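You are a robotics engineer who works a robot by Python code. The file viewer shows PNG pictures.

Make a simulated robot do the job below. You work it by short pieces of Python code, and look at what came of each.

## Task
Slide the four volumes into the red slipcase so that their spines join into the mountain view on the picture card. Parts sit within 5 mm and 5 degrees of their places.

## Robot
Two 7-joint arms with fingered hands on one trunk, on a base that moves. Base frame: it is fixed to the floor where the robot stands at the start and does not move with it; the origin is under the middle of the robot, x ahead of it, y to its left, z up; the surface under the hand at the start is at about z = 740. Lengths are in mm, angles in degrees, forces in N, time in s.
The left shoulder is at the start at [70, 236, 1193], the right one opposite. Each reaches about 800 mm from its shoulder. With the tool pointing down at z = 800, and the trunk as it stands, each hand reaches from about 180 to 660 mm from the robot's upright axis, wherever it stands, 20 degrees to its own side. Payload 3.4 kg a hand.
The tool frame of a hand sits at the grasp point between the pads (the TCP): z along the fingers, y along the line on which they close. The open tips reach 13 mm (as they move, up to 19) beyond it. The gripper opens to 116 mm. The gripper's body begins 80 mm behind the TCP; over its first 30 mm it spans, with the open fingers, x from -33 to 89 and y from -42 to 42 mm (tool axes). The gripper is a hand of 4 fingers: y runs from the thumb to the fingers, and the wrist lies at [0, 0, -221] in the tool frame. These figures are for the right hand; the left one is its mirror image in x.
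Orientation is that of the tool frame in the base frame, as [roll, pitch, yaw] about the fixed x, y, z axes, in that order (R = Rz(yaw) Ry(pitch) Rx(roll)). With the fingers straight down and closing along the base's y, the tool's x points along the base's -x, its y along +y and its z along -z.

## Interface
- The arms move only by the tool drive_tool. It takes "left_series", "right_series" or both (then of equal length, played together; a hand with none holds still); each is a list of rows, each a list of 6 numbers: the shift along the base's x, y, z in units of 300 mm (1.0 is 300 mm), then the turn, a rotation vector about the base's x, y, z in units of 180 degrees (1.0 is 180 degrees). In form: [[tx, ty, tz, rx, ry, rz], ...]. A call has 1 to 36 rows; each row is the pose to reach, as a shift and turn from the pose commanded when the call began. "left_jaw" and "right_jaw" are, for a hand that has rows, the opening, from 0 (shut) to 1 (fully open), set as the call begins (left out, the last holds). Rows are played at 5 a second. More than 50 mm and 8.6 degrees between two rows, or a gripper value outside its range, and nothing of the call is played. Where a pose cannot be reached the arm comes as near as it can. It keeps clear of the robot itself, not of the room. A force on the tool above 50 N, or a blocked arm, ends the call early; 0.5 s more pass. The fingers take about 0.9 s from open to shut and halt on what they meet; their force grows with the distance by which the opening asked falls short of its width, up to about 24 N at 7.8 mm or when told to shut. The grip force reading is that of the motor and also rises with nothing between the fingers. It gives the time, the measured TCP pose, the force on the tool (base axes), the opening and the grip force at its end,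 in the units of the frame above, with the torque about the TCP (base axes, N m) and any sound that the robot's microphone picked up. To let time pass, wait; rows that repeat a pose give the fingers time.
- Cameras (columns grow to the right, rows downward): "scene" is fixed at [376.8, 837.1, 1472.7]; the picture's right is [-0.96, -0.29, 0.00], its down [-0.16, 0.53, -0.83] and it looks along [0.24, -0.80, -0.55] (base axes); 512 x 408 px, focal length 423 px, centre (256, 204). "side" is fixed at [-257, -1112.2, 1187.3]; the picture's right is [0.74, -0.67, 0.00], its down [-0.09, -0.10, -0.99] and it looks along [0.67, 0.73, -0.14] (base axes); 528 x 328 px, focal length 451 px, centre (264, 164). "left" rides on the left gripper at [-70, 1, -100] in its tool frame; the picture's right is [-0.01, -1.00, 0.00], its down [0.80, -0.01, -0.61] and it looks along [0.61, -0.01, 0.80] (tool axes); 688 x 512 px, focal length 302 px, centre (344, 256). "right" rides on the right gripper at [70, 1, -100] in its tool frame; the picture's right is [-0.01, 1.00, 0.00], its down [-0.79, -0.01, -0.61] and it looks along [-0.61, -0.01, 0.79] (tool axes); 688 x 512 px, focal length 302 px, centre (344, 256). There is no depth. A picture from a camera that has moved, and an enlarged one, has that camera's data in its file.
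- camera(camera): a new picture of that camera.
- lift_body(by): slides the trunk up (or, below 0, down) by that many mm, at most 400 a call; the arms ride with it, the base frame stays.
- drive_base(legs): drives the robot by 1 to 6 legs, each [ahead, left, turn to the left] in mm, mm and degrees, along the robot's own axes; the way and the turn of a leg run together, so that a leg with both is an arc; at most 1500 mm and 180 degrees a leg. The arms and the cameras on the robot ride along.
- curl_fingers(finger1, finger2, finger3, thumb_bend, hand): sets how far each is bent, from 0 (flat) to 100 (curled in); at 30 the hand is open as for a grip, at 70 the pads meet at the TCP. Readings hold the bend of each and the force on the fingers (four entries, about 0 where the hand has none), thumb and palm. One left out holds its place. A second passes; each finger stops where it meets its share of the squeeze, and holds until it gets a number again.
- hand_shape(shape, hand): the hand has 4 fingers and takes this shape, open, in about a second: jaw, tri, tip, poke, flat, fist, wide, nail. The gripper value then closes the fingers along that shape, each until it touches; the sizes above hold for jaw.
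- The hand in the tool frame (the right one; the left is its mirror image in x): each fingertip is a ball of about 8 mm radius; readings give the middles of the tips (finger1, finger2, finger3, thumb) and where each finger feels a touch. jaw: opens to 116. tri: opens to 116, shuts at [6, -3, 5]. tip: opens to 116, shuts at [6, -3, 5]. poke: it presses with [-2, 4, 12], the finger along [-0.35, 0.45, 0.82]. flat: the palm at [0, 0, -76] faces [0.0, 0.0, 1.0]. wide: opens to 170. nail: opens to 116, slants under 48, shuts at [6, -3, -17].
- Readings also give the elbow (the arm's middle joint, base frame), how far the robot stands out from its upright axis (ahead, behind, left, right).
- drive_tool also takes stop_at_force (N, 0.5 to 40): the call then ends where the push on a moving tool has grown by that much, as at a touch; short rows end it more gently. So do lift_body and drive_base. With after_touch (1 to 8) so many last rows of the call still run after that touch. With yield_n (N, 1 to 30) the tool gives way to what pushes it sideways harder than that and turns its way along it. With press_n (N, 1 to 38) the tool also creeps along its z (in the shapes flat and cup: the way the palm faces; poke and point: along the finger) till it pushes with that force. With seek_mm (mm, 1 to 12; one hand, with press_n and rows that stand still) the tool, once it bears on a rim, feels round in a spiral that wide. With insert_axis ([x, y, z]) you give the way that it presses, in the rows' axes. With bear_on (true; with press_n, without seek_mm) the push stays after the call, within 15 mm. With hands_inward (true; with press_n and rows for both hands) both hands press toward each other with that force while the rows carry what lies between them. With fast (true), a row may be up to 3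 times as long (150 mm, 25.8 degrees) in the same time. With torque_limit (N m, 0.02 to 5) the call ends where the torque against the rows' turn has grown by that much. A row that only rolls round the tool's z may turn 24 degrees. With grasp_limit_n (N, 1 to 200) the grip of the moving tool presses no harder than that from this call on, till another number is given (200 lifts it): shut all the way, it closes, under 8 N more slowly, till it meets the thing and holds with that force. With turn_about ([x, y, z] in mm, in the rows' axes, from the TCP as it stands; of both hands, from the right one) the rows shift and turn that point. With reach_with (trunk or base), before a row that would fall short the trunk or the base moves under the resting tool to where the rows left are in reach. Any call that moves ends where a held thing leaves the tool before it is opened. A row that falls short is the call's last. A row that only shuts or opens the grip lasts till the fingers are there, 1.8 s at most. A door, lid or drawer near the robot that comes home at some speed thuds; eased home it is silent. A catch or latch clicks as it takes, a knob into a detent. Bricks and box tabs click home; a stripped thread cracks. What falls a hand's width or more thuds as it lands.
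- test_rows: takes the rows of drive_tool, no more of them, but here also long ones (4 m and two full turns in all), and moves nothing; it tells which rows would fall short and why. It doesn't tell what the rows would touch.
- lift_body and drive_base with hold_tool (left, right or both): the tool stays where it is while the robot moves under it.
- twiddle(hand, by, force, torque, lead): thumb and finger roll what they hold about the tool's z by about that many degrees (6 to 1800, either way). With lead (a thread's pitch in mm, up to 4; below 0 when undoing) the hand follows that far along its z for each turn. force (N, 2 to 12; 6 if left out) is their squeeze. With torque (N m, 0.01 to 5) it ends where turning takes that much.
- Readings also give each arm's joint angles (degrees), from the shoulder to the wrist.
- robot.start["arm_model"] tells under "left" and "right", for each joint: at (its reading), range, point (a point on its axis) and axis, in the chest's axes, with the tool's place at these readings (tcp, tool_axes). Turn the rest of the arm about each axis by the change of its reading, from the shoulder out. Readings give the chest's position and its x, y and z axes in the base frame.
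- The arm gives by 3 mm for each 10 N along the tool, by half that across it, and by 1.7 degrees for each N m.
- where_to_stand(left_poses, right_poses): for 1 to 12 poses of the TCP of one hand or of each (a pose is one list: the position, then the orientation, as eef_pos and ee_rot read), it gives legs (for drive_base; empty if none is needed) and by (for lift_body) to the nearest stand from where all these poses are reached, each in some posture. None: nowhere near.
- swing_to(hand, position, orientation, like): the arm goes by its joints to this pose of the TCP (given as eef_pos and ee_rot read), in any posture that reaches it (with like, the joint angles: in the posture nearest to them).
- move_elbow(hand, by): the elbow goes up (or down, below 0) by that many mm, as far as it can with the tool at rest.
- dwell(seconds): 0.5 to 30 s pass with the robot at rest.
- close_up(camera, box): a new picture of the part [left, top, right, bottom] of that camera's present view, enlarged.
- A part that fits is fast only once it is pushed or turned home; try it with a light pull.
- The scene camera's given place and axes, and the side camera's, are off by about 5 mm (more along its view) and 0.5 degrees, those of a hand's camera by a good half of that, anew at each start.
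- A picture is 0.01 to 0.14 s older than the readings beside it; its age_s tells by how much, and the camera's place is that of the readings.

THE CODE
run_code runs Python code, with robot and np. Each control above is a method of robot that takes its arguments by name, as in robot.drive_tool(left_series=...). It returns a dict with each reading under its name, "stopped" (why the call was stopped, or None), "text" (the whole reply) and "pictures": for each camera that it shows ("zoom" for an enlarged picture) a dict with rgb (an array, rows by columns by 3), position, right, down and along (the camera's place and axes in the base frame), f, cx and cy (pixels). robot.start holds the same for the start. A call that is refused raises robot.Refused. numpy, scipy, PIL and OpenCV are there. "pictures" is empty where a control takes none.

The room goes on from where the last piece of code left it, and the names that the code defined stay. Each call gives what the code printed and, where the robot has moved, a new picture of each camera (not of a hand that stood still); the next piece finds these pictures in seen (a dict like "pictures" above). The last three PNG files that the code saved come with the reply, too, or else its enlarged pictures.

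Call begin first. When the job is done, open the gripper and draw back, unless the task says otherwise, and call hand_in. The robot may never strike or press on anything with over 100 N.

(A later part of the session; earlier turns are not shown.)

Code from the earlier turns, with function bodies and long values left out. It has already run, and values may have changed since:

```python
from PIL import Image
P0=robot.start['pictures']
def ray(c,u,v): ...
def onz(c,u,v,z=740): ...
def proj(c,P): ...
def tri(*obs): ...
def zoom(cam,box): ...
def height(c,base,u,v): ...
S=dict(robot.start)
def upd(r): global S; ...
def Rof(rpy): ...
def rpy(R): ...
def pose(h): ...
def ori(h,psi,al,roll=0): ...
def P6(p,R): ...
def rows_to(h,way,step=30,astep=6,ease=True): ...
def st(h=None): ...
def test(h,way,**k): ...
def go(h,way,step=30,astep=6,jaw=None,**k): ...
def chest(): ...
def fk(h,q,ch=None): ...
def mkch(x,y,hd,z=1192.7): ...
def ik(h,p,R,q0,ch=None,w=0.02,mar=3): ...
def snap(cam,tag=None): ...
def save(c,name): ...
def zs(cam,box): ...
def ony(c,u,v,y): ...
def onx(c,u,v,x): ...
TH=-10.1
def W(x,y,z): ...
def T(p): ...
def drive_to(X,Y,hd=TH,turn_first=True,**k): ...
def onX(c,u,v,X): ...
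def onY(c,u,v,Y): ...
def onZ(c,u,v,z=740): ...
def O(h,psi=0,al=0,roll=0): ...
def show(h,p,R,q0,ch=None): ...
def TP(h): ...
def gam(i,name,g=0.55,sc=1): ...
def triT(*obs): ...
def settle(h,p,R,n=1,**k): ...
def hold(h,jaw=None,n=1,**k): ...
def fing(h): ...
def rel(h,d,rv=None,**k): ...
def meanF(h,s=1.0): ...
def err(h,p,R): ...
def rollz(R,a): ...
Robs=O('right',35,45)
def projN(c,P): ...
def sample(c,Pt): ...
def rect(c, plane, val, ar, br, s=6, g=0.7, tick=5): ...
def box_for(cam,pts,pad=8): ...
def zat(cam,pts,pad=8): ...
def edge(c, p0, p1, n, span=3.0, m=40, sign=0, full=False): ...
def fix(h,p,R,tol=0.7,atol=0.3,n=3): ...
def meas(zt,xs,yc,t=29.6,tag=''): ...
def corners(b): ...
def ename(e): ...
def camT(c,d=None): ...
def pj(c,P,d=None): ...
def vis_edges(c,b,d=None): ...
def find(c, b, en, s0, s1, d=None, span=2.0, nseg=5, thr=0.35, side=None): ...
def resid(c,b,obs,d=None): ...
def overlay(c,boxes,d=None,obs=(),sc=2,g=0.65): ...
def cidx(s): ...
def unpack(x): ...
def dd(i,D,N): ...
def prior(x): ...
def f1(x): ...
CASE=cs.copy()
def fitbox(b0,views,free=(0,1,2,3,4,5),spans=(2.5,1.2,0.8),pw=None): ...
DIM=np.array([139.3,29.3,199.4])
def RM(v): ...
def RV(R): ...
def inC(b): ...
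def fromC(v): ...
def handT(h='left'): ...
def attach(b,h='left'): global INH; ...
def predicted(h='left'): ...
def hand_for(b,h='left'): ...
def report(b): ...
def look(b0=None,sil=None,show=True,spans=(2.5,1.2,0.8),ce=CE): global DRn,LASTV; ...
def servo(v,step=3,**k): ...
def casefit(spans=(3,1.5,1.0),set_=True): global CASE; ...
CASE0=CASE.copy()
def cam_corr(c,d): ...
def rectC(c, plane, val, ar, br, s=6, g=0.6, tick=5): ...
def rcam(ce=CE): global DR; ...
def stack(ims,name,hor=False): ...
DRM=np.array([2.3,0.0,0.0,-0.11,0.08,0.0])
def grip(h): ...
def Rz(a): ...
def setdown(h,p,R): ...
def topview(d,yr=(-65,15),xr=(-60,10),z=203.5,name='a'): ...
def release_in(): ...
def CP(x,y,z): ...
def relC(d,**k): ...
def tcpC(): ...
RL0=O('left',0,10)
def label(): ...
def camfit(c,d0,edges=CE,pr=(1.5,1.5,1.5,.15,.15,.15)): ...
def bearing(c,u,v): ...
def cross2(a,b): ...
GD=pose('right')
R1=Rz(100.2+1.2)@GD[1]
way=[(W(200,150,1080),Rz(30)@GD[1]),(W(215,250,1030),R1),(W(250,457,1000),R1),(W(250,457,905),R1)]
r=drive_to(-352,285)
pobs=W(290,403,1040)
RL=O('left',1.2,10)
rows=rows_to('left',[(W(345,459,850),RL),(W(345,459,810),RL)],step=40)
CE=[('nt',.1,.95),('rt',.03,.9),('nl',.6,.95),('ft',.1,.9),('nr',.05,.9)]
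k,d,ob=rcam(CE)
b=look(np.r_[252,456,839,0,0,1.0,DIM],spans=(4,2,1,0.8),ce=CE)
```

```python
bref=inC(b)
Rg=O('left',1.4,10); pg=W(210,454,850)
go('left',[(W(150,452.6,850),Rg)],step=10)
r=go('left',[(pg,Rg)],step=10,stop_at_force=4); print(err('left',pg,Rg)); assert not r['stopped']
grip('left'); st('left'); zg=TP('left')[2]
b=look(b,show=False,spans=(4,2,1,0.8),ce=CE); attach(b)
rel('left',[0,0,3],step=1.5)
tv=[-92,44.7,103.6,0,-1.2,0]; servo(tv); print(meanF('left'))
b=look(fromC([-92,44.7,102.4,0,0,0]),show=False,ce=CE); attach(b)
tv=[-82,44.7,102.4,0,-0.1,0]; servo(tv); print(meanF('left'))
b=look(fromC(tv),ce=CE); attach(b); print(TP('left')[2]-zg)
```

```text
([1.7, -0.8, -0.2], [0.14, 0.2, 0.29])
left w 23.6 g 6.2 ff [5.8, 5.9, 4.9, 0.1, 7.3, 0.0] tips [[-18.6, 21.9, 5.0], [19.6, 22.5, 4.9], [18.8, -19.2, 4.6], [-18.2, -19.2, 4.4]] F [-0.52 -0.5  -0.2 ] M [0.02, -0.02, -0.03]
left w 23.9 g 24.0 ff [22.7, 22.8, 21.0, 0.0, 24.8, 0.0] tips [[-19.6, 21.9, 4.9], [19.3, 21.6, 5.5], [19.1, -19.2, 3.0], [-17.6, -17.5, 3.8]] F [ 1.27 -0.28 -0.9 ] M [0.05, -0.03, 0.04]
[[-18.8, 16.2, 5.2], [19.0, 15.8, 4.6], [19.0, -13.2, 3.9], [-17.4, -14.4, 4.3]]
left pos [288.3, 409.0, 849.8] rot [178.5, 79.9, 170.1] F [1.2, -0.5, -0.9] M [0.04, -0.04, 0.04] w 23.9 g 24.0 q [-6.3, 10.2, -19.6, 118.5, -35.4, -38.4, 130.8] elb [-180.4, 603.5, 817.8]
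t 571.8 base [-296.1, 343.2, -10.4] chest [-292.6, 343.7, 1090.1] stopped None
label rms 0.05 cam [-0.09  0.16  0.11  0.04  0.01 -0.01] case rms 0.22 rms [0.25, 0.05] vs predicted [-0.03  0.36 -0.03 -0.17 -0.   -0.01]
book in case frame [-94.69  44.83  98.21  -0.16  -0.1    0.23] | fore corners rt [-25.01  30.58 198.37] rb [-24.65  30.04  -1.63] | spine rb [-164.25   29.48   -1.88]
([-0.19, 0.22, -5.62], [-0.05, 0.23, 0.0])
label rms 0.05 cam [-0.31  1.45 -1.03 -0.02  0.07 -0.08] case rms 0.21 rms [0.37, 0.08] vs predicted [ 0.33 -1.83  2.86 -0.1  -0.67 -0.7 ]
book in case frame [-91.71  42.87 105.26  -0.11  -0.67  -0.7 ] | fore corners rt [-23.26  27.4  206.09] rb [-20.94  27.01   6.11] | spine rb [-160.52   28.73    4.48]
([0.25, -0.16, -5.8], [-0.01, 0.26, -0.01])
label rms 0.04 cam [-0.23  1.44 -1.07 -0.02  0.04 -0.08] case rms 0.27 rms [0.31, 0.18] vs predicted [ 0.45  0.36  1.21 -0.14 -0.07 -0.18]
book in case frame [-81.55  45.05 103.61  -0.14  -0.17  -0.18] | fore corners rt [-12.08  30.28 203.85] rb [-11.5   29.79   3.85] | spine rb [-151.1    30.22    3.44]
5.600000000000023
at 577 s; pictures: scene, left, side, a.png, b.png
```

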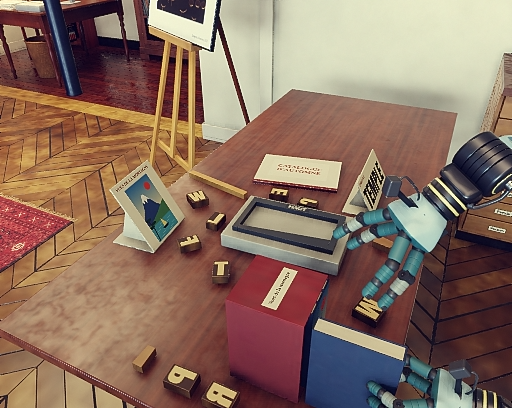

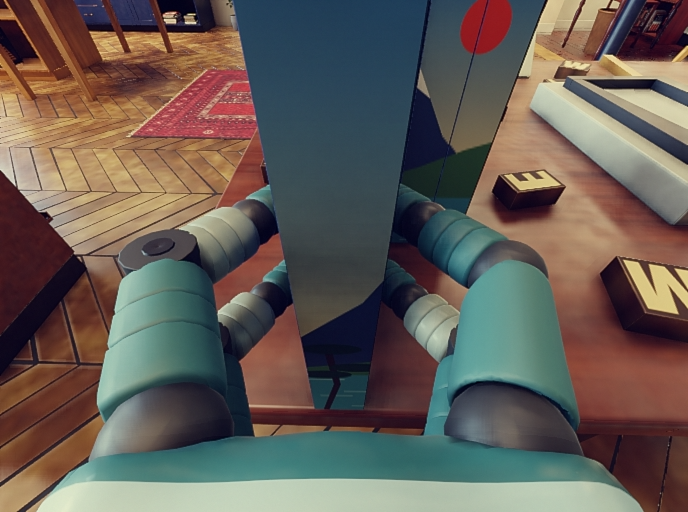

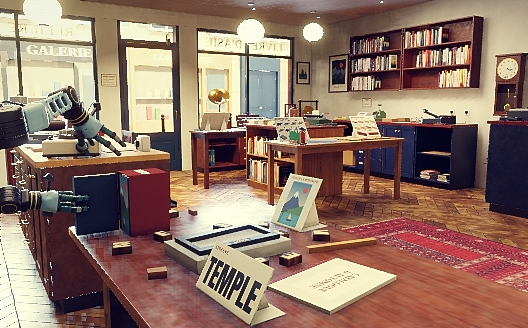

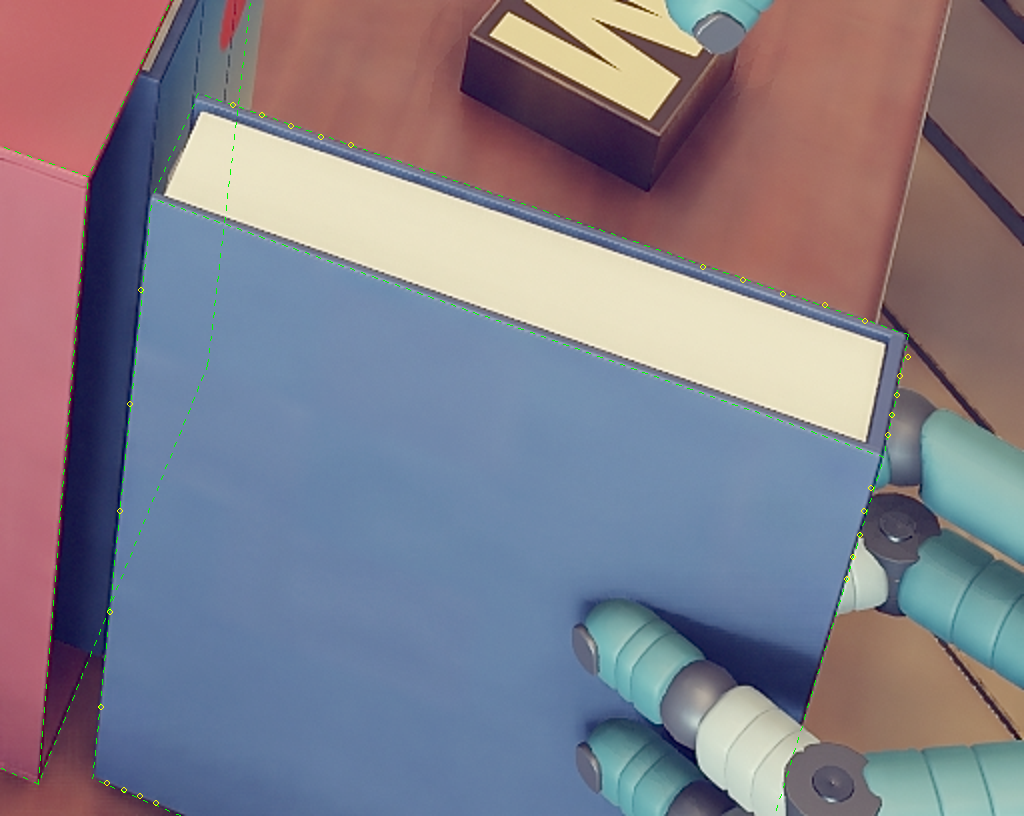

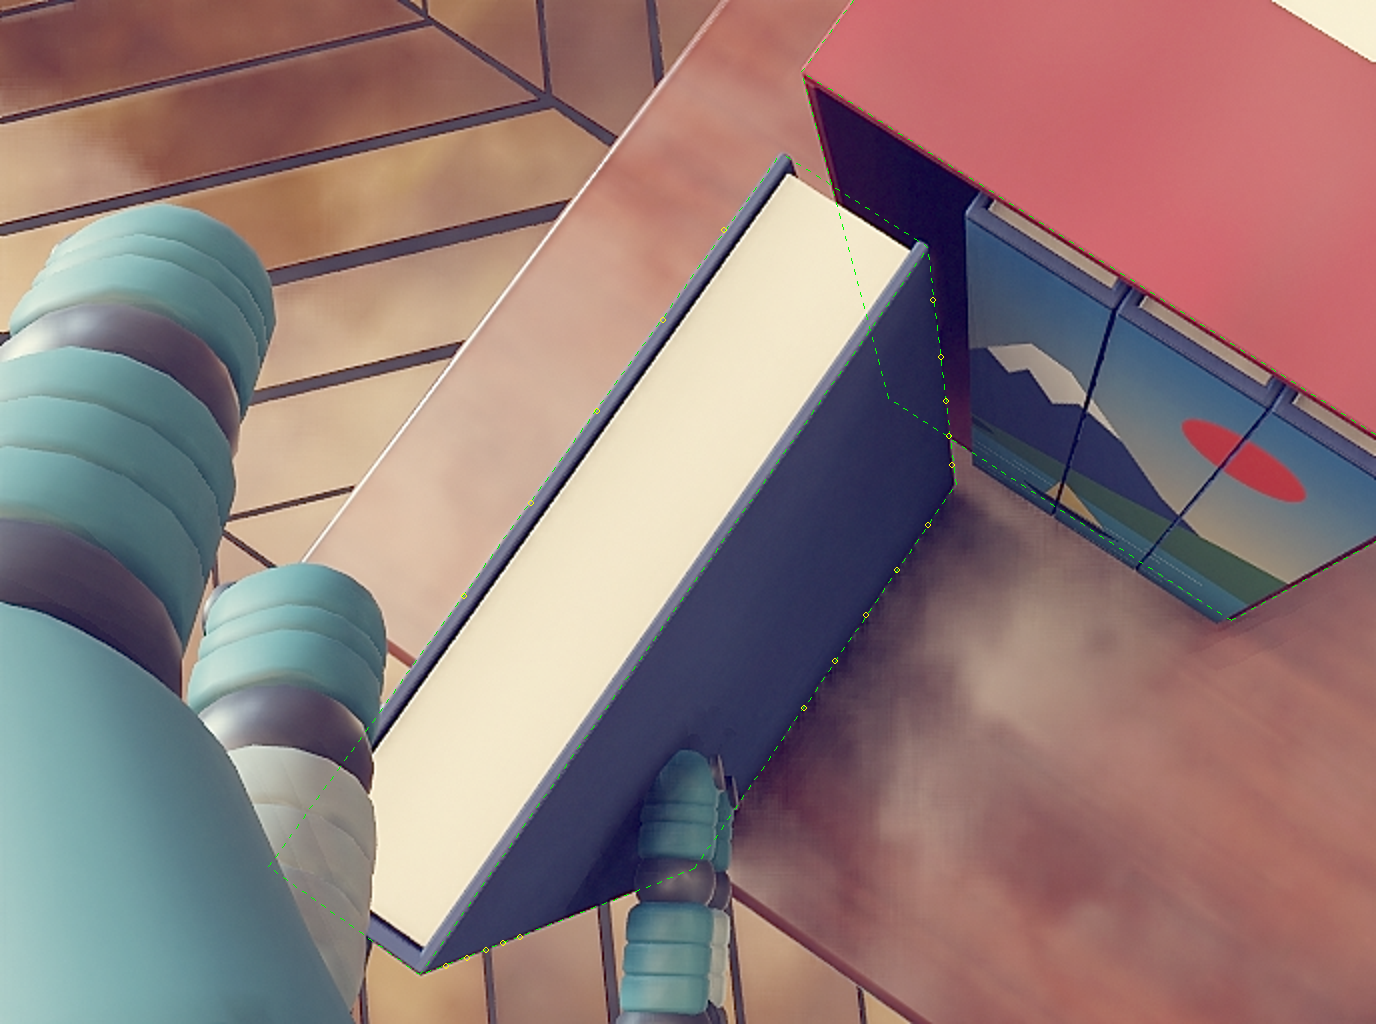

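```python
tv=[-75.5,44.9,102.6,0,-0.1,0]; servo(tv); print(meanF('left'))
b=look(fromC(tv),ce=CE,show=False); attach(b); print(TP('left')[2]-zg)
c=topview(DRn,yr=(15,68),xr=(-22,6),z=203.5); A=Image.open('a.png').copy()
c=topview(DRn,yr=(15,68),xr=(-22,6),z=3.2); B=Image.open('a.png').copy()
stack([A.resize((A.width*3//2,A.height*3//2)),B.resize((A.width*3//2,A.height*3//2))],'a')
i=zoom('scene',box_for('scene',[fromC([x,y,z,0,0,0])[:3] for x in(-20,5) for y in (25,65) for z in (185,208)],5)); 
j=zoom('scene',box_for('scene',[fromC([x,y,z,0,0,0])[:3] for x in(-20,5) for y in (35,65) for z in (0,25)],5))
stack([overlay(i,[],sc=1),overlay(j,[],sc=1)],'b',hor=True)
```

```text
([-0.11, -0.01, -5.59], [0.01, 0.24, 0.03])
label rms 0.03 cam [-0.28  1.54 -0.97 -0.02  0.07 -0.09] case rms 0.23 rms [0.31, 0.14] vs predicted [-1.4   1.03 -1.04 -0.2   0.33  0.81]
book in case frame [-76.88  45.96 101.56  -0.2    0.23   0.81] | fore corners rt [ -6.47  32.5  201.33] rb [-7.28 31.79  1.33] | spine rb [-146.86   29.81    1.9 ]
2.800000000000068
at 579 s; pictures: scene, left, side, a.png, b.png
```

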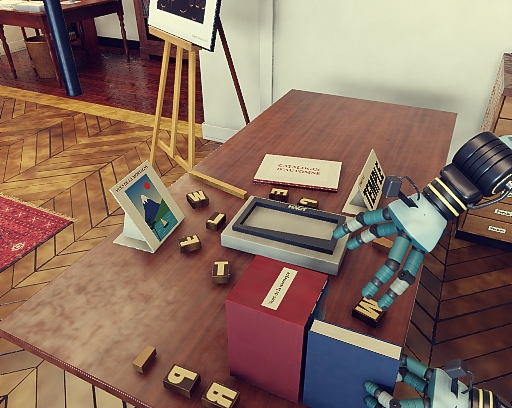

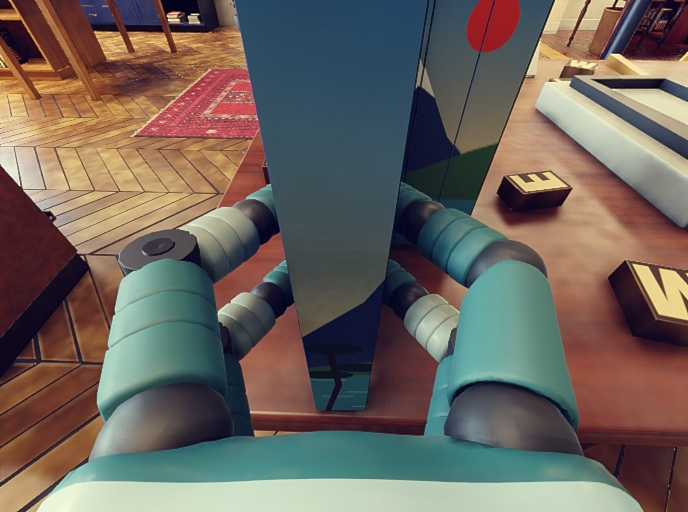

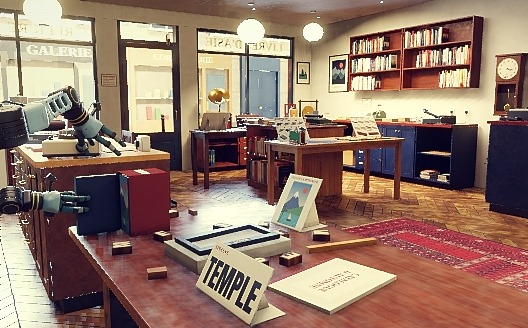

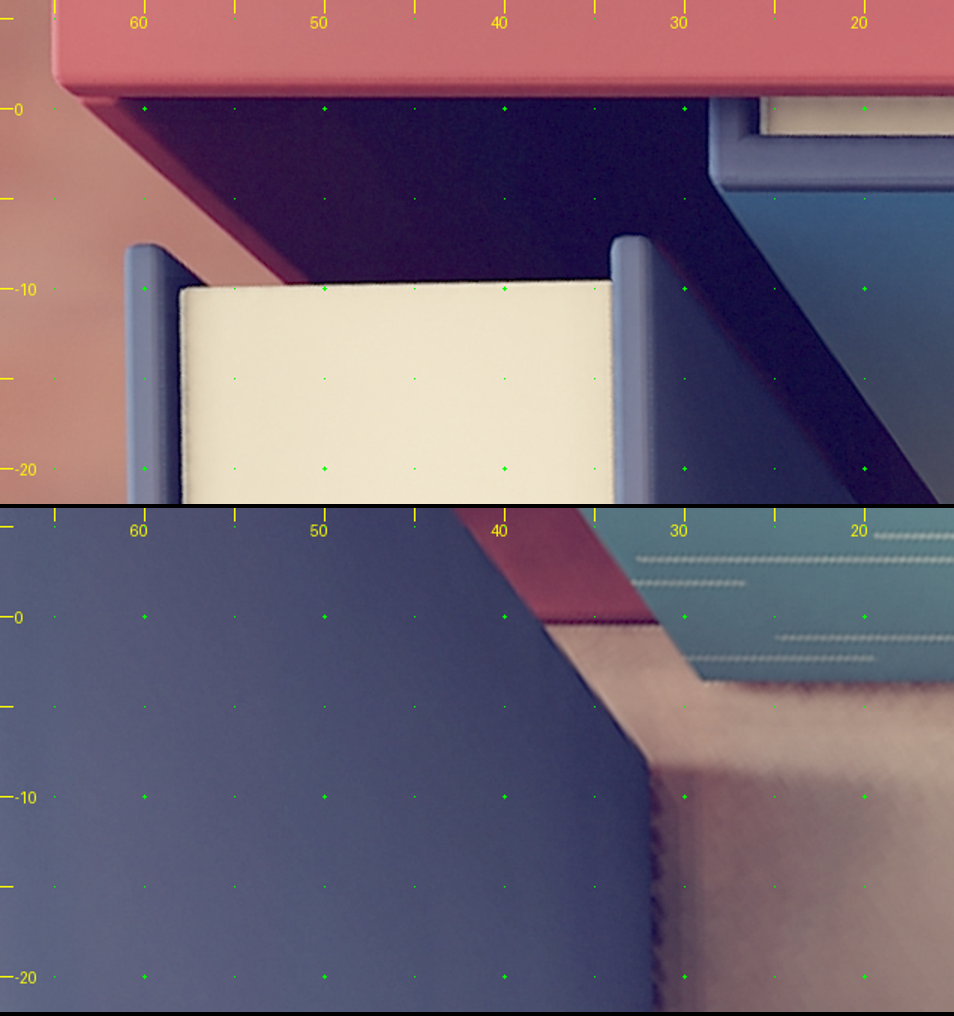

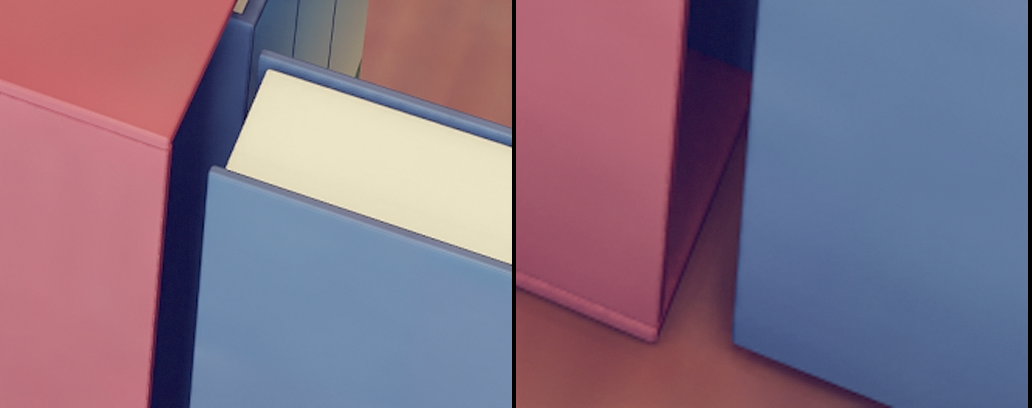

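```python
for it in range(4):
    v=inC(b); C,_=corners(np.r_[v,[139.6,29.6,200]]); yt,yb,zb=C[cidx('frt')][1],C[cidx('frb')][1],C[cidx('frb')][2]
    if abs(yt-30.1)<0.5 and abs(yb-30.1)<0.6 and abs(zb-2.9)<0.6 and abs(v[5])<0.45 and abs(v[4]+0.1)<0.35: print('aligned'); break
    tv=np.array([-75.5,44.9,102.8,0,-0.1,0]); servo(v+(tv-v)*0.8); upd(robot.dwell(seconds=0.6))
    b=look(fromC(v+(tv-v)*0.8),ce=CE,show=False); attach(b)
def gapview():
    c=topview(DRn,yr=(15,68),xr=(-22,6),z=203.5); A=Image.open('a.png').copy()
    c=topview(DRn,yr=(15,68),xr=(-22,6),z=3.2); B=Image.open('a.png').copy()
    stack([A.resize((A.width*3//2,A.height*3//2)),B.resize((A.width*3//2,A.height*3//2))],'a')
gapview(); print(TP('left')[2]-zg)
```

```text
label rms 0.05 cam [-0.35  1.5  -1.09 -0.03  0.07 -0.07] case rms 0.17 rms [0.34, 0.17] vs predicted [ 1.25 -0.55 -0.25 -0.07  0.27  0.13]
book in case frame [-74.54  44.53 102.3   -0.11   0.24   0.29] | fore corners rt [ -4.25  30.28 202.04] rb [-5.08 29.9   2.04] | spine rb [-144.68   29.18    2.62]
label rms 0.04 cam [-0.27  1.54 -1.12 -0.02  0.04 -0.08] case rms 0.31 rms [0.29, 0.19] vs predicted [-0.07 -0.05  0.78  0.29 -0.07 -0.24]
book in case frame [-75.38  44.78 103.48   0.27  -0.1   -0.18] | fore corners rt [ -5.81  29.29 203.54] rb [-5.44 30.22  3.54] | spine rb [-145.04   30.67    3.28]
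label rms 0.04 cam [-0.28  1.52 -1.11 -0.03  0.04 -0.08] case rms 0.3 rms [0.28, 0.27] vs predicted [ 0.06 -0.31  0.3   0.   -0.14 -0.18]
book in case frame [-75.42  44.56 103.24   0.06  -0.24  -0.22] | fore corners rt [ -6.1   29.4  203.51] rb [-5.26 29.6   3.51] | spine rb [-144.86   30.12    2.93]
label rms 0.04 cam [-0.26  1.48 -1.05 -0.02  0.05 -0.08] case rms 0.17 rms [0.34, 0.17] vs predicted [-0.53 -0.19 -0.28  0.01  0.42  0.25]
book in case frame [-76.02  44.65 102.61   0.03   0.29   0.21] | fore corners rt [ -5.66  30.06 202.25] rb [-6.67 30.15  2.25] | spine rb [-146.27   29.64    2.96]
3.400000000000091
at 585 s; pictures: scene, side, a.png
```

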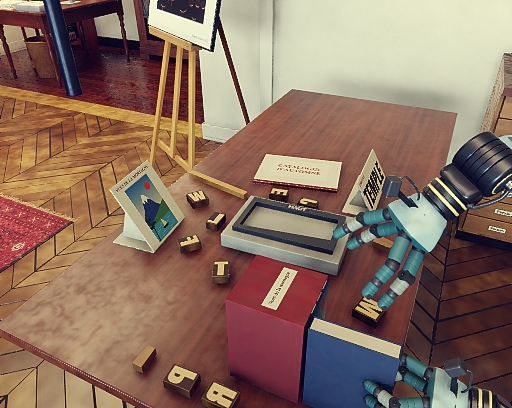

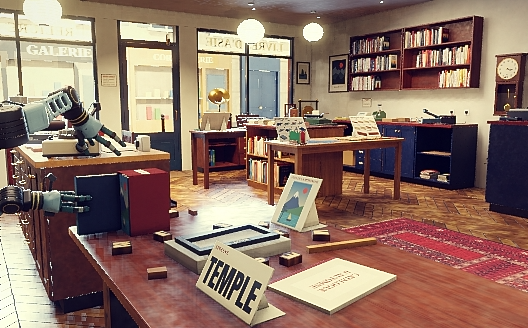

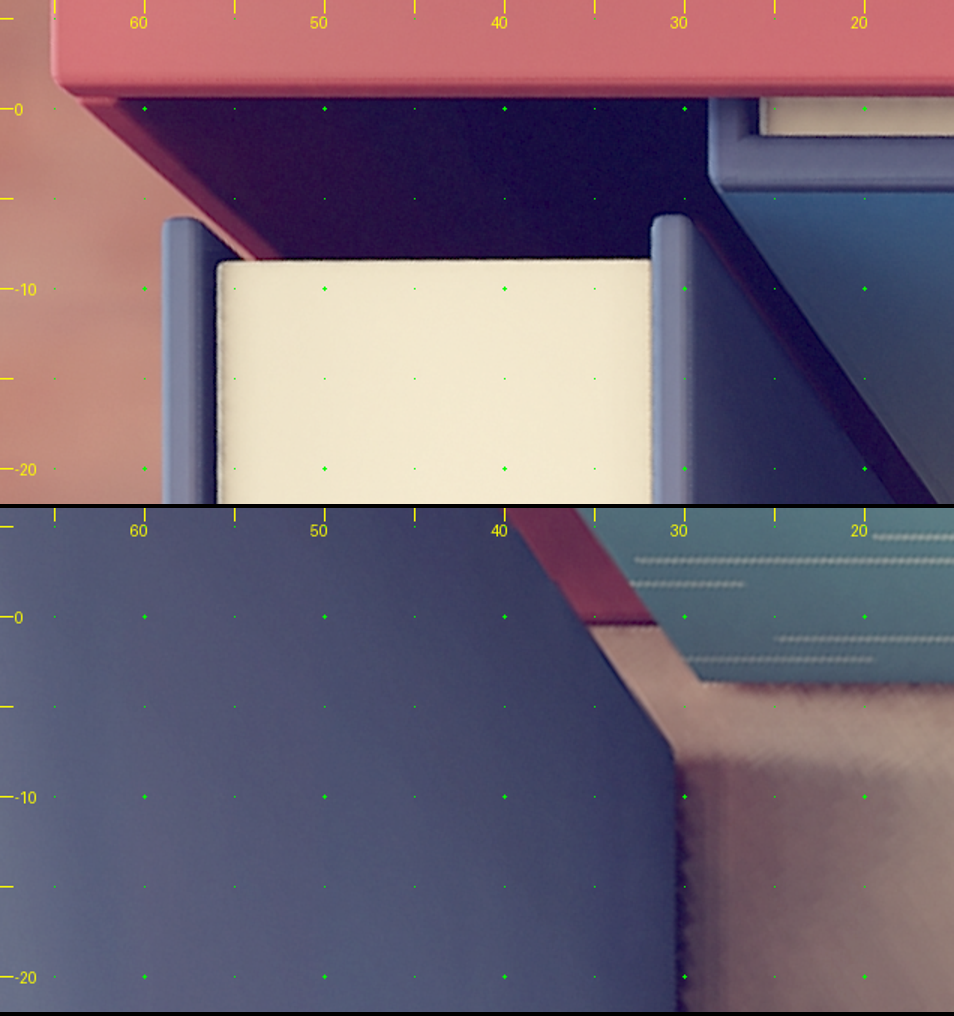

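```python
r=relC([4,0,0.5],step=1); print(meanF('left'))
b=look(fromC(inC(b)+[4,0,0.5,0,0,0]),ce=CE,show=False); attach(b)
gapview(); Image.open('a.png').save('b.png')
v=inC(b); C,_=corners(np.r_[v,[139.6,29.6,200]]); yt,yb=C[cidx('frt')][1],C[cidx('frb')][1]
if abs(yt-30.1)<0.9 and abs(yb-30.1)<0.9:
    r=relC([14,0,0],step=1,stop_at_force=2.5); print(meanF('left'),tcpC()); casefit()
    k,d,ob=rcam(CE); c=topview(d,yr=(15,68),xr=(-70,6),z=203.5)
```

```text
([0.07, 0.19, -5.52], [-0.01, 0.24, 0.03])
label rms 0.04 cam [-0.35  1.53 -0.94 -0.02  0.08 -0.09] case rms 0.29 rms [0.39, 0.34] vs predicted [-0.7   0.11 -0.37 -0.    0.03 -0.06]
book in case frame [-72.71  44.77 102.74   0.03   0.32   0.15] | fore corners rt [ -2.32  30.11 202.34] rb [-3.43 30.2   2.35] | spine rb [-143.03   29.83    3.12]
([-0.82, 0.09, -4.35], [-0.07, 0.16, 0.01]) [-99.67  42.61 112.9 ]
case [418.64 415.07   1.43] moved [0.05 0.18 0.19] [0.24]
label rms 0.04 cam [ 0.05  2.01 -1.   -0.01  0.07 -0.38] rms 0.17
at 592 s; pictures: scene, left, side, b.png, a.png
```

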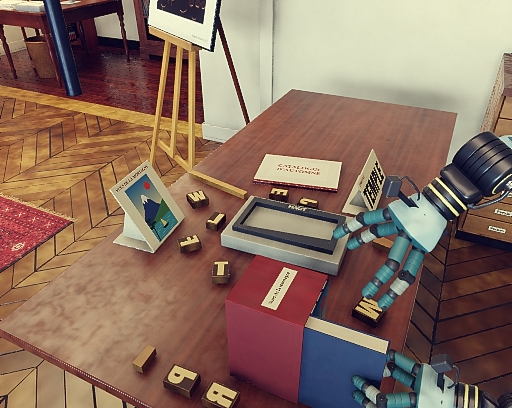

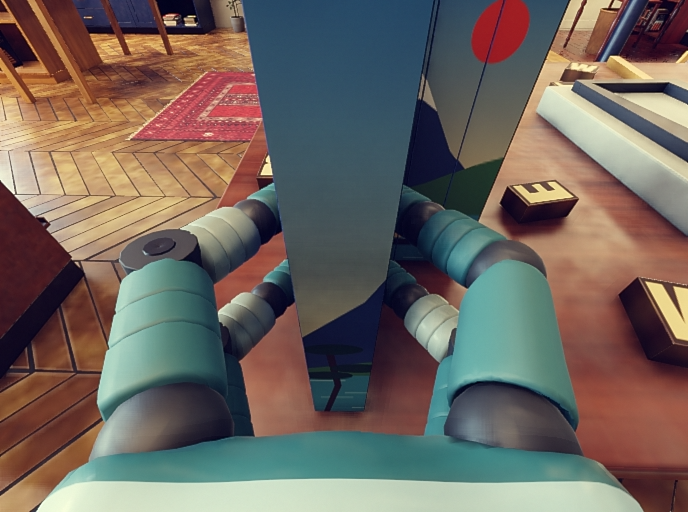

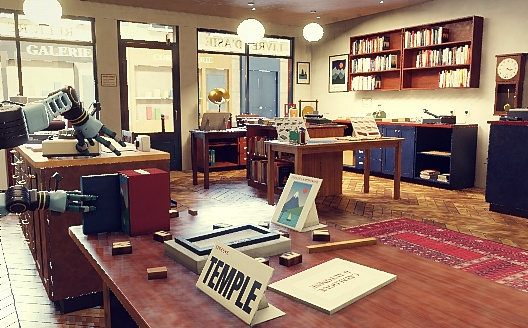

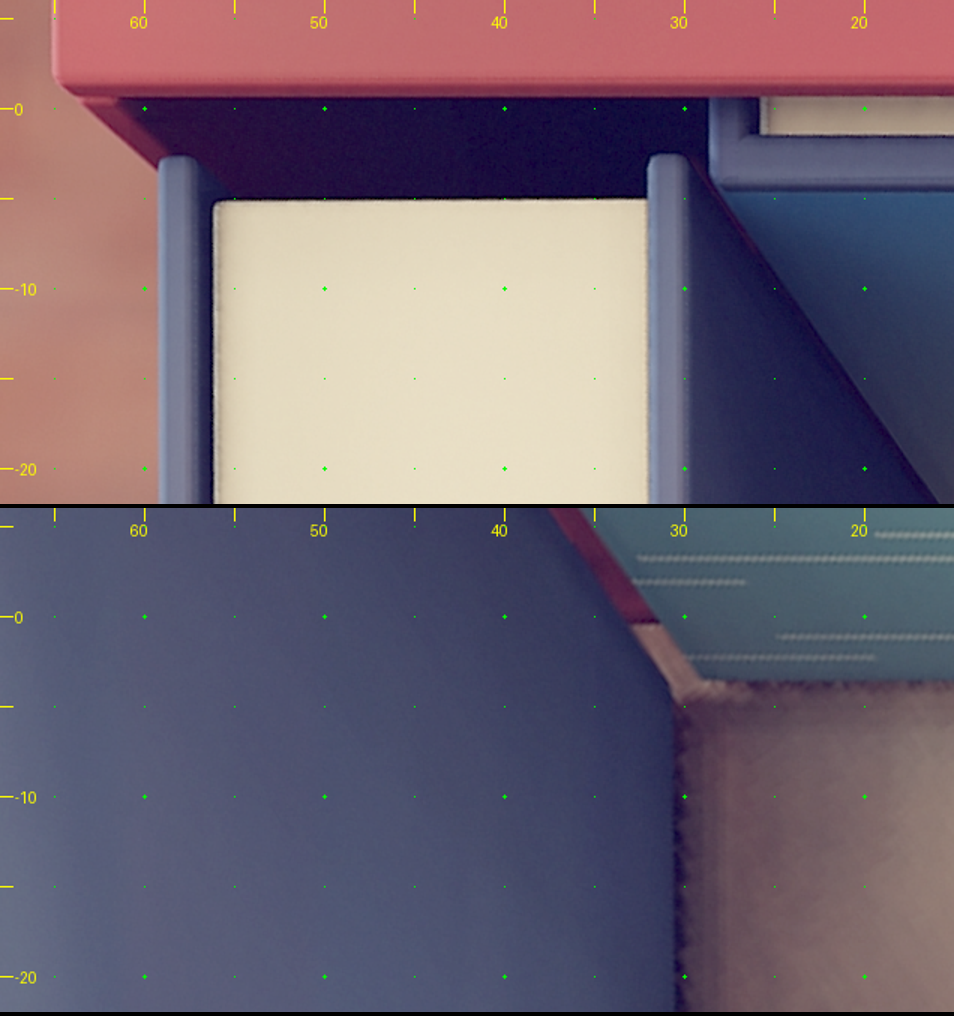

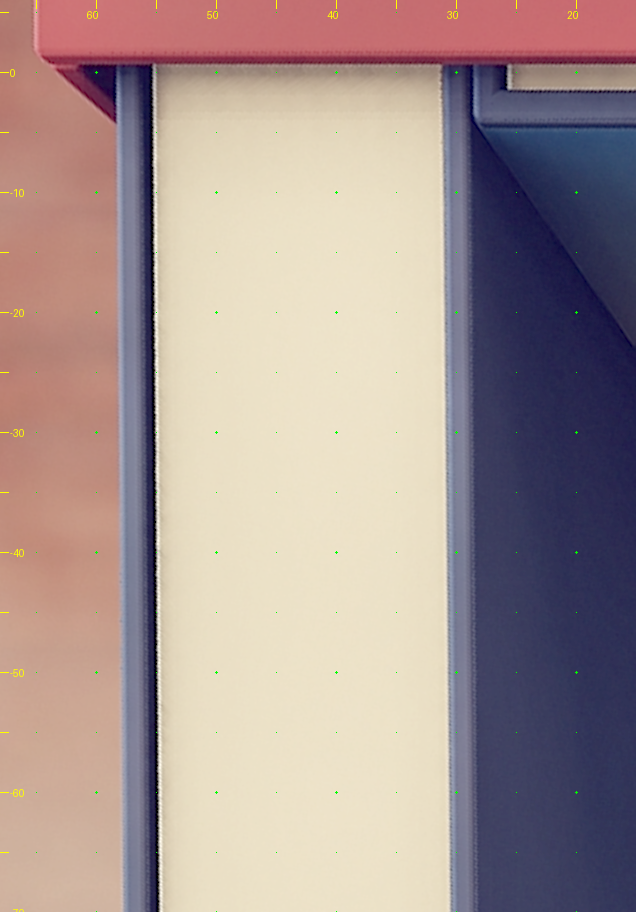

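```python
r=rel('left',[0,1.1,0.4],rv=[-0.1,-0.2,-0.2]); print(meanF('left'))
r=relC([35,0,0],step=2.5,stop_at_force=3); print(meanF('left'),tcpC()); casefit()
k,d,ob=rcam(CE); c=topview(d,yr=(15,68),xr=(-70,6),z=203.5,name='b')
if not r['stopped']:
    r=relC([-27.5-tcpC()[0],0,0],step=2.5,stop_at_force=3); print(meanF('left'),tcpC()); casefit()
    k,d,ob=rcam(CE); c=topview(d,yr=(15,68),xr=(-70,6),z=203.5)
```

```text
([0.23, 0.1, -5.77], [0.01, 0.24, 0.0])
([0.03, 0.31, -5.56], [-0.05, 0.26, -0.03]) [-64.25  45.45 115.5 ]
case [418.67 415.07   1.39] moved [ 0.03 -0.   -0.04] [0.24]
label rms 0.04 cam [ 0.03  1.93 -0.93 -0.02  0.08 -0.38] rms 0.16
([0.21, -0.1, -5.5], [-0.0, 0.19, 0.0]) [-27.85  44.47 115.9 ]
case [418.81 415.03   1.38] moved [ 0.14 -0.04 -0.01] [0.24]
label rms 0.05 cam [-0.08  2.02 -0.92 -0.    0.1  -0.38] rms 0.22
at 602 s; pictures: scene, left, side, b.png, a.png
```

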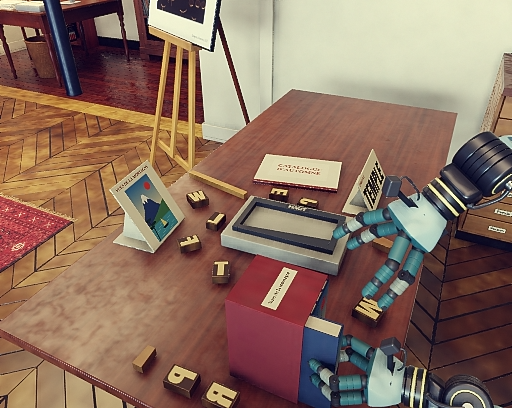

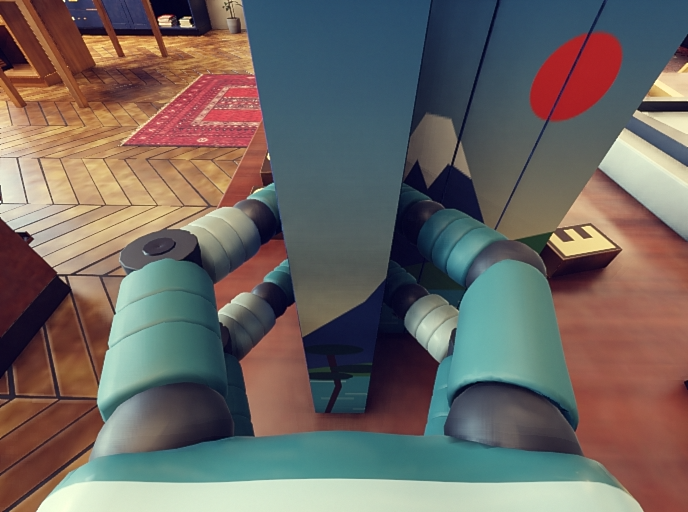

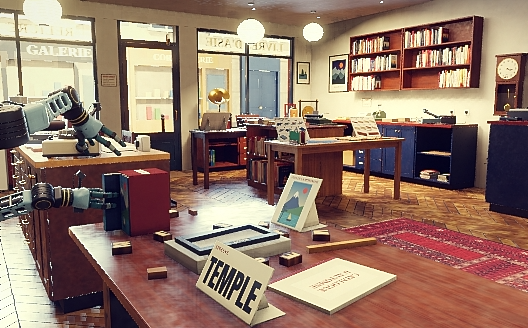

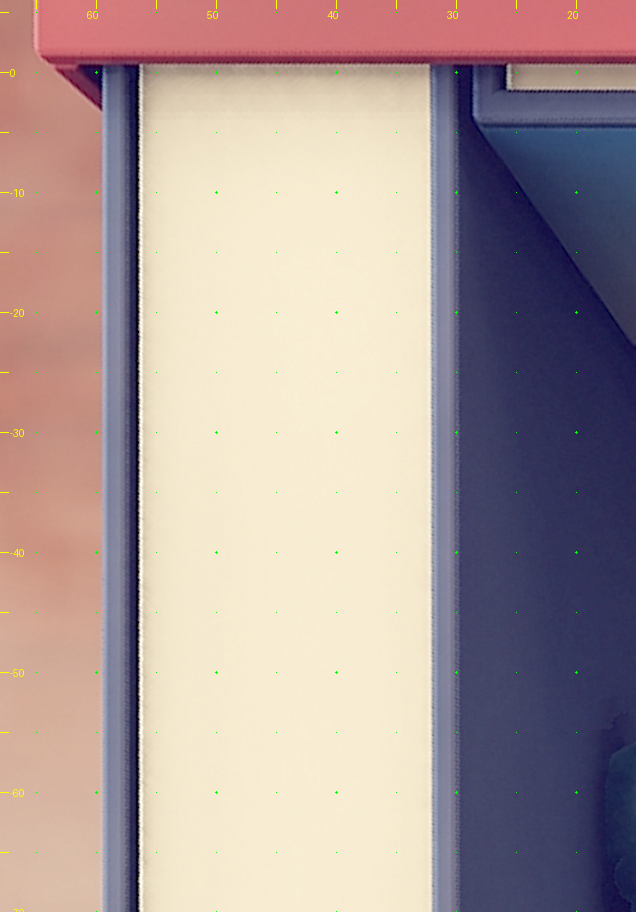

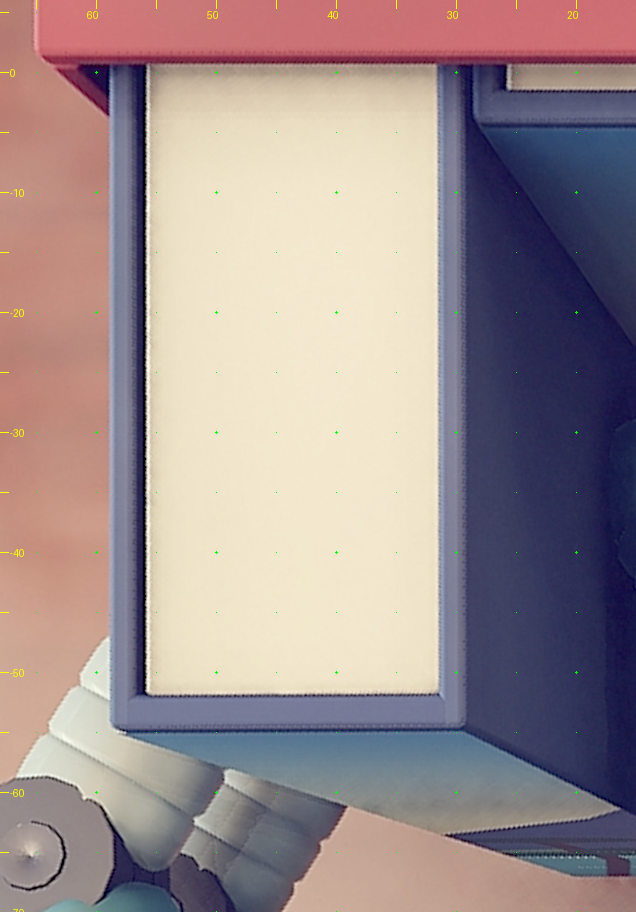

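```python
release_in(); casefit()
hold('left',jaw=0.0,n=2,grasp_limit_n=8)
RL=O('left',CASE[5],10)
go('left',[(CP(-82,44,70),RL)],step=10); print(tcpC())
r=relC([30,-0.3,0],step=2,stop_at_force=7); print(tcpC(),meanF('left')); casefit()
assert not r['stopped']
r=relC([-24-tcpC()[0],-0.5,0],step=2,stop_at_force=6); print(tcpC(),meanF('left')); casefit()
for k in range(8):
    x0=CASE[0]; relC([1.2,-0.1,0]); f,m=meanF('left',0.6); print(tcpC(),f); casefit()
    if CASE[0]-x0>0.5 or f[0]<-6: break
relC([-70,0,10],step=10)
k,d,ob=rcam(CE); c=topview(d,yr=(-66,66),xr=(-45,10),z=202.3)
```

```text
[-0.35, -0.07, -4.45] [0.0, 0.15, -0.01]
[-0.53, 0.39, -4.71] [-0.0, 0.14, 0.04]
[-1.18, -0.09, -3.71] [-0.04, 0.1, 0.01]
[-0.8, 0.22, -2.45] [-0.03, 0.09, -0.01]
left w 36.0 g 0.0 ff [0.0, 0.0, 0.0, 0.0, 0.0, 0.1] tips [[-19.3, 26.1, 4.9], [19.3, 25.0, 5.7], [19.0, -25.1, 3.4], [-18.5, -25.6, 3.6]] F [ 0.12 -0.69  0.4 ] M [0.01, -0.01, -0.02]
[250.77 454.01 852.2 ]
case [418.86 415.01   1.36] moved [ 0.05 -0.02 -0.01] [0.26]
[-82.09  44.48  71.  ]
[-53.31  43.54  69.6 ] ([-2.18, 0.35, 0.01], [-0.02, -0.06, 0.01])
case [418.97 415.     1.27] moved [ 0.1  -0.02 -0.09] [0.3]
[-24.06  44.19  71.1 ] ([-2.74, 0.11, 0.79], [-0.03, -0.11, 0.04])
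case [419.09 415.05   1.23] moved [ 0.12  0.06 -0.04] [0.29]
[-22.82  44.19  69.5 ] [-2.47, -0.03, -0.46]
case [419.07 415.04   1.27] moved [-0.02 -0.01  0.04] [0.29]
[-22.86  42.93  71.2 ] [-2.34, 0.47, -0.37]
case [419.15 415.05   1.17] moved [ 0.08  0.   -0.11] [0.31]
[-22.63  42.82  71.1 ] [-5.47, -0.18, -0.33]
case [419.19 415.08   1.29] moved [0.04 0.03 0.12] [0.25]
[-21.22  44.01  69.9 ] [-8.08, -0.31, 0.03]
case [419.36 415.12   1.16] moved [ 0.17  0.04 -0.13] [0.29]
label rms 0.05 cam [-1.19  0.67 -1.49 -0.02  0.06 -0.25] rms 0.28
at 632 s; pictures: scene, left, side, a.png
```

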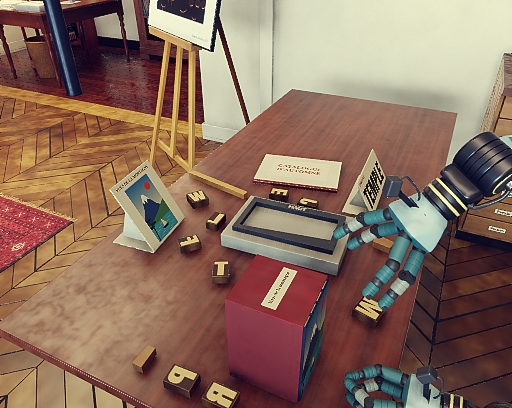

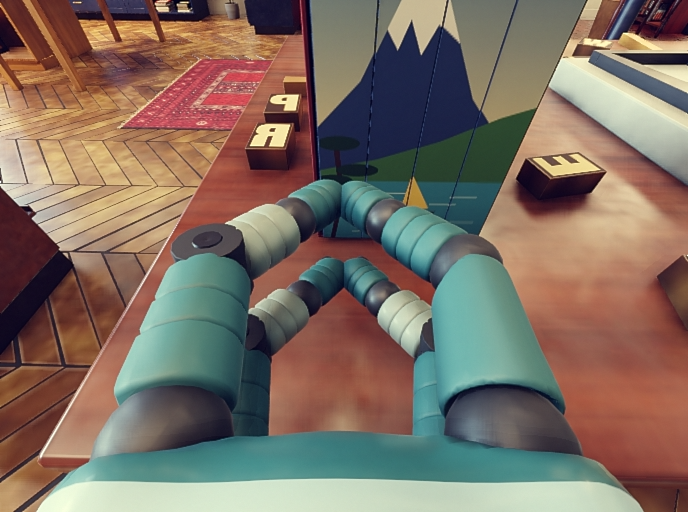

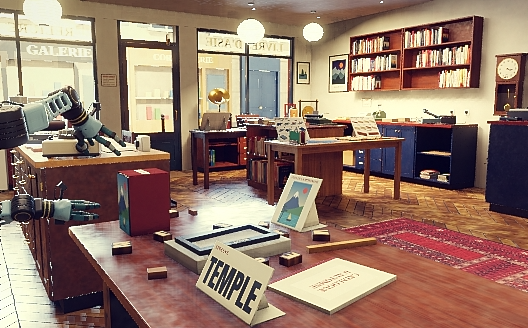

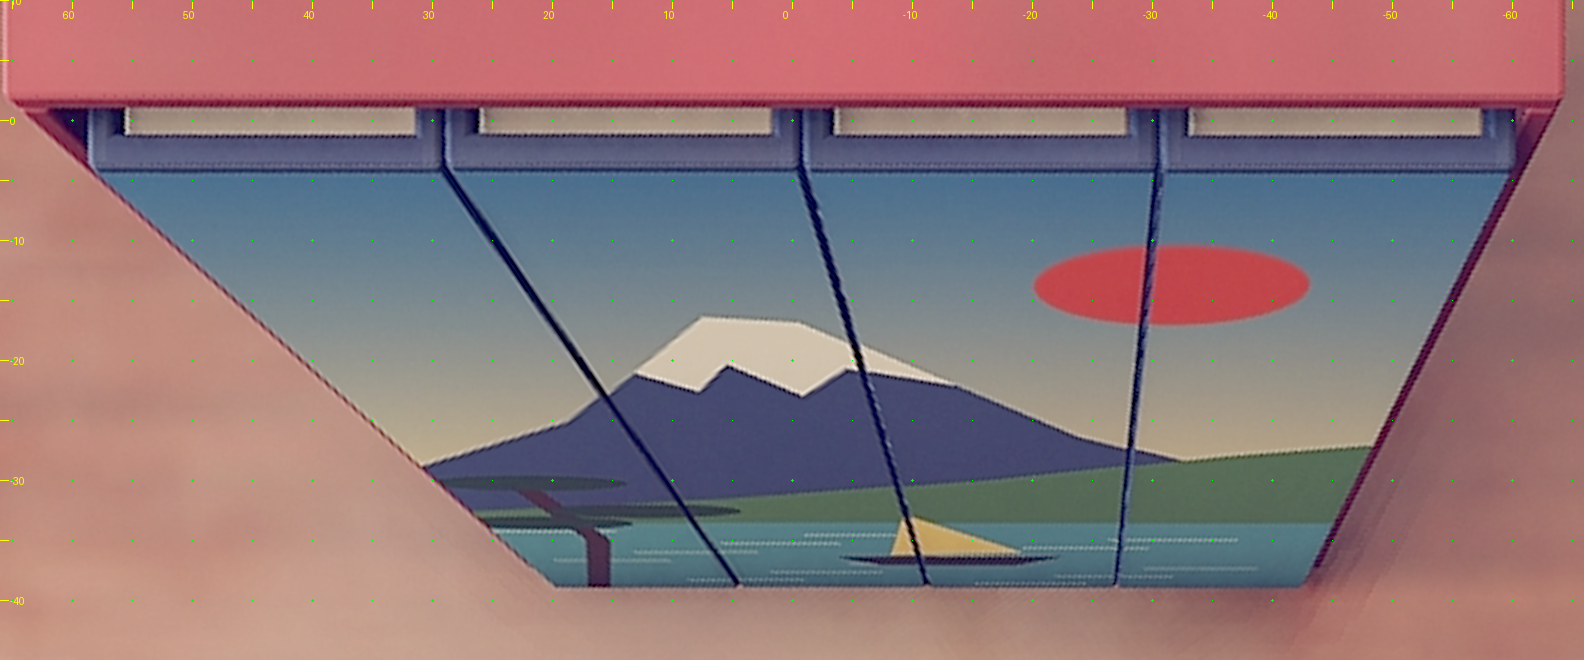

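```python
go('left',[(W(150,450,850),O('left',1,5)),(W(120,440,860),O('left',0,0))],step=15,jaw=1.0,grasp_limit_n=200)
go('right',[(W(170,120,1080),O('right',10,60))],jaw=1.0)
r=drive_to(-420,286,S['robot x, y, heading'][2]); upd(robot.dwell(seconds=2)); st()
i=zs('left',[250,10,500,215]); gam(i,'a',0.75,1)
now=robot.camera(camera='scene')['pictures']['scene']
stack([Image.fromarray(P0['scene']['rgb']),Image.fromarray(now['rgb']),Image.fromarray(np.clip(2*np.abs(now['rgb'].astype(int)-P0['scene']['rgb']),0,255).astype('uint8'))],'b',hor=True)
casefit(); print('case shift since start',(CASE-CASE0)[[0,1,5]])
```

```text
legs [[-68.30204524186948, -0.3130351008953802, 0.0]] dt 1.7 now [-420.47  283.15    0.  ] -10.3 None
left pos [126.7, 422.6, 857.6] rot [-53.8, 89.9, -64.0] F [0.1, -0.1, 0.4] M [0.02, -0.02, 0.01] w 115.2 g 0.0 q [-31.8, -2.6, -15.8, 128.5, -66.0, -13.6, 144.8] elb [-374.1, 578.9, 846.0]
right pos [121.8, 99.6, 1079.1] rot [-180.0, -30.1, -0.5] F [0.6, 0.5, 0.2] M [0.0, -0.03, 0.0] w 115.7 g 0.0 q [105.3, 47.9, -75.0, 106.5, -95.3, 92.4, -41.6] elb [-179.2, -106.0, 1153.8]
t 643.3 base [-364.3, 352.5, -10.3] chest [-362.3, 355.5, 1090.1] stopped None
view 35
case [419.4  414.99   0.83] moved [ 0.05 -0.14 -0.33] [0.2]
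case shift since start [ 2.85 -2.49  1.11]
at 643 s; pictures: scene, right, left, side, a.png, b.png
```

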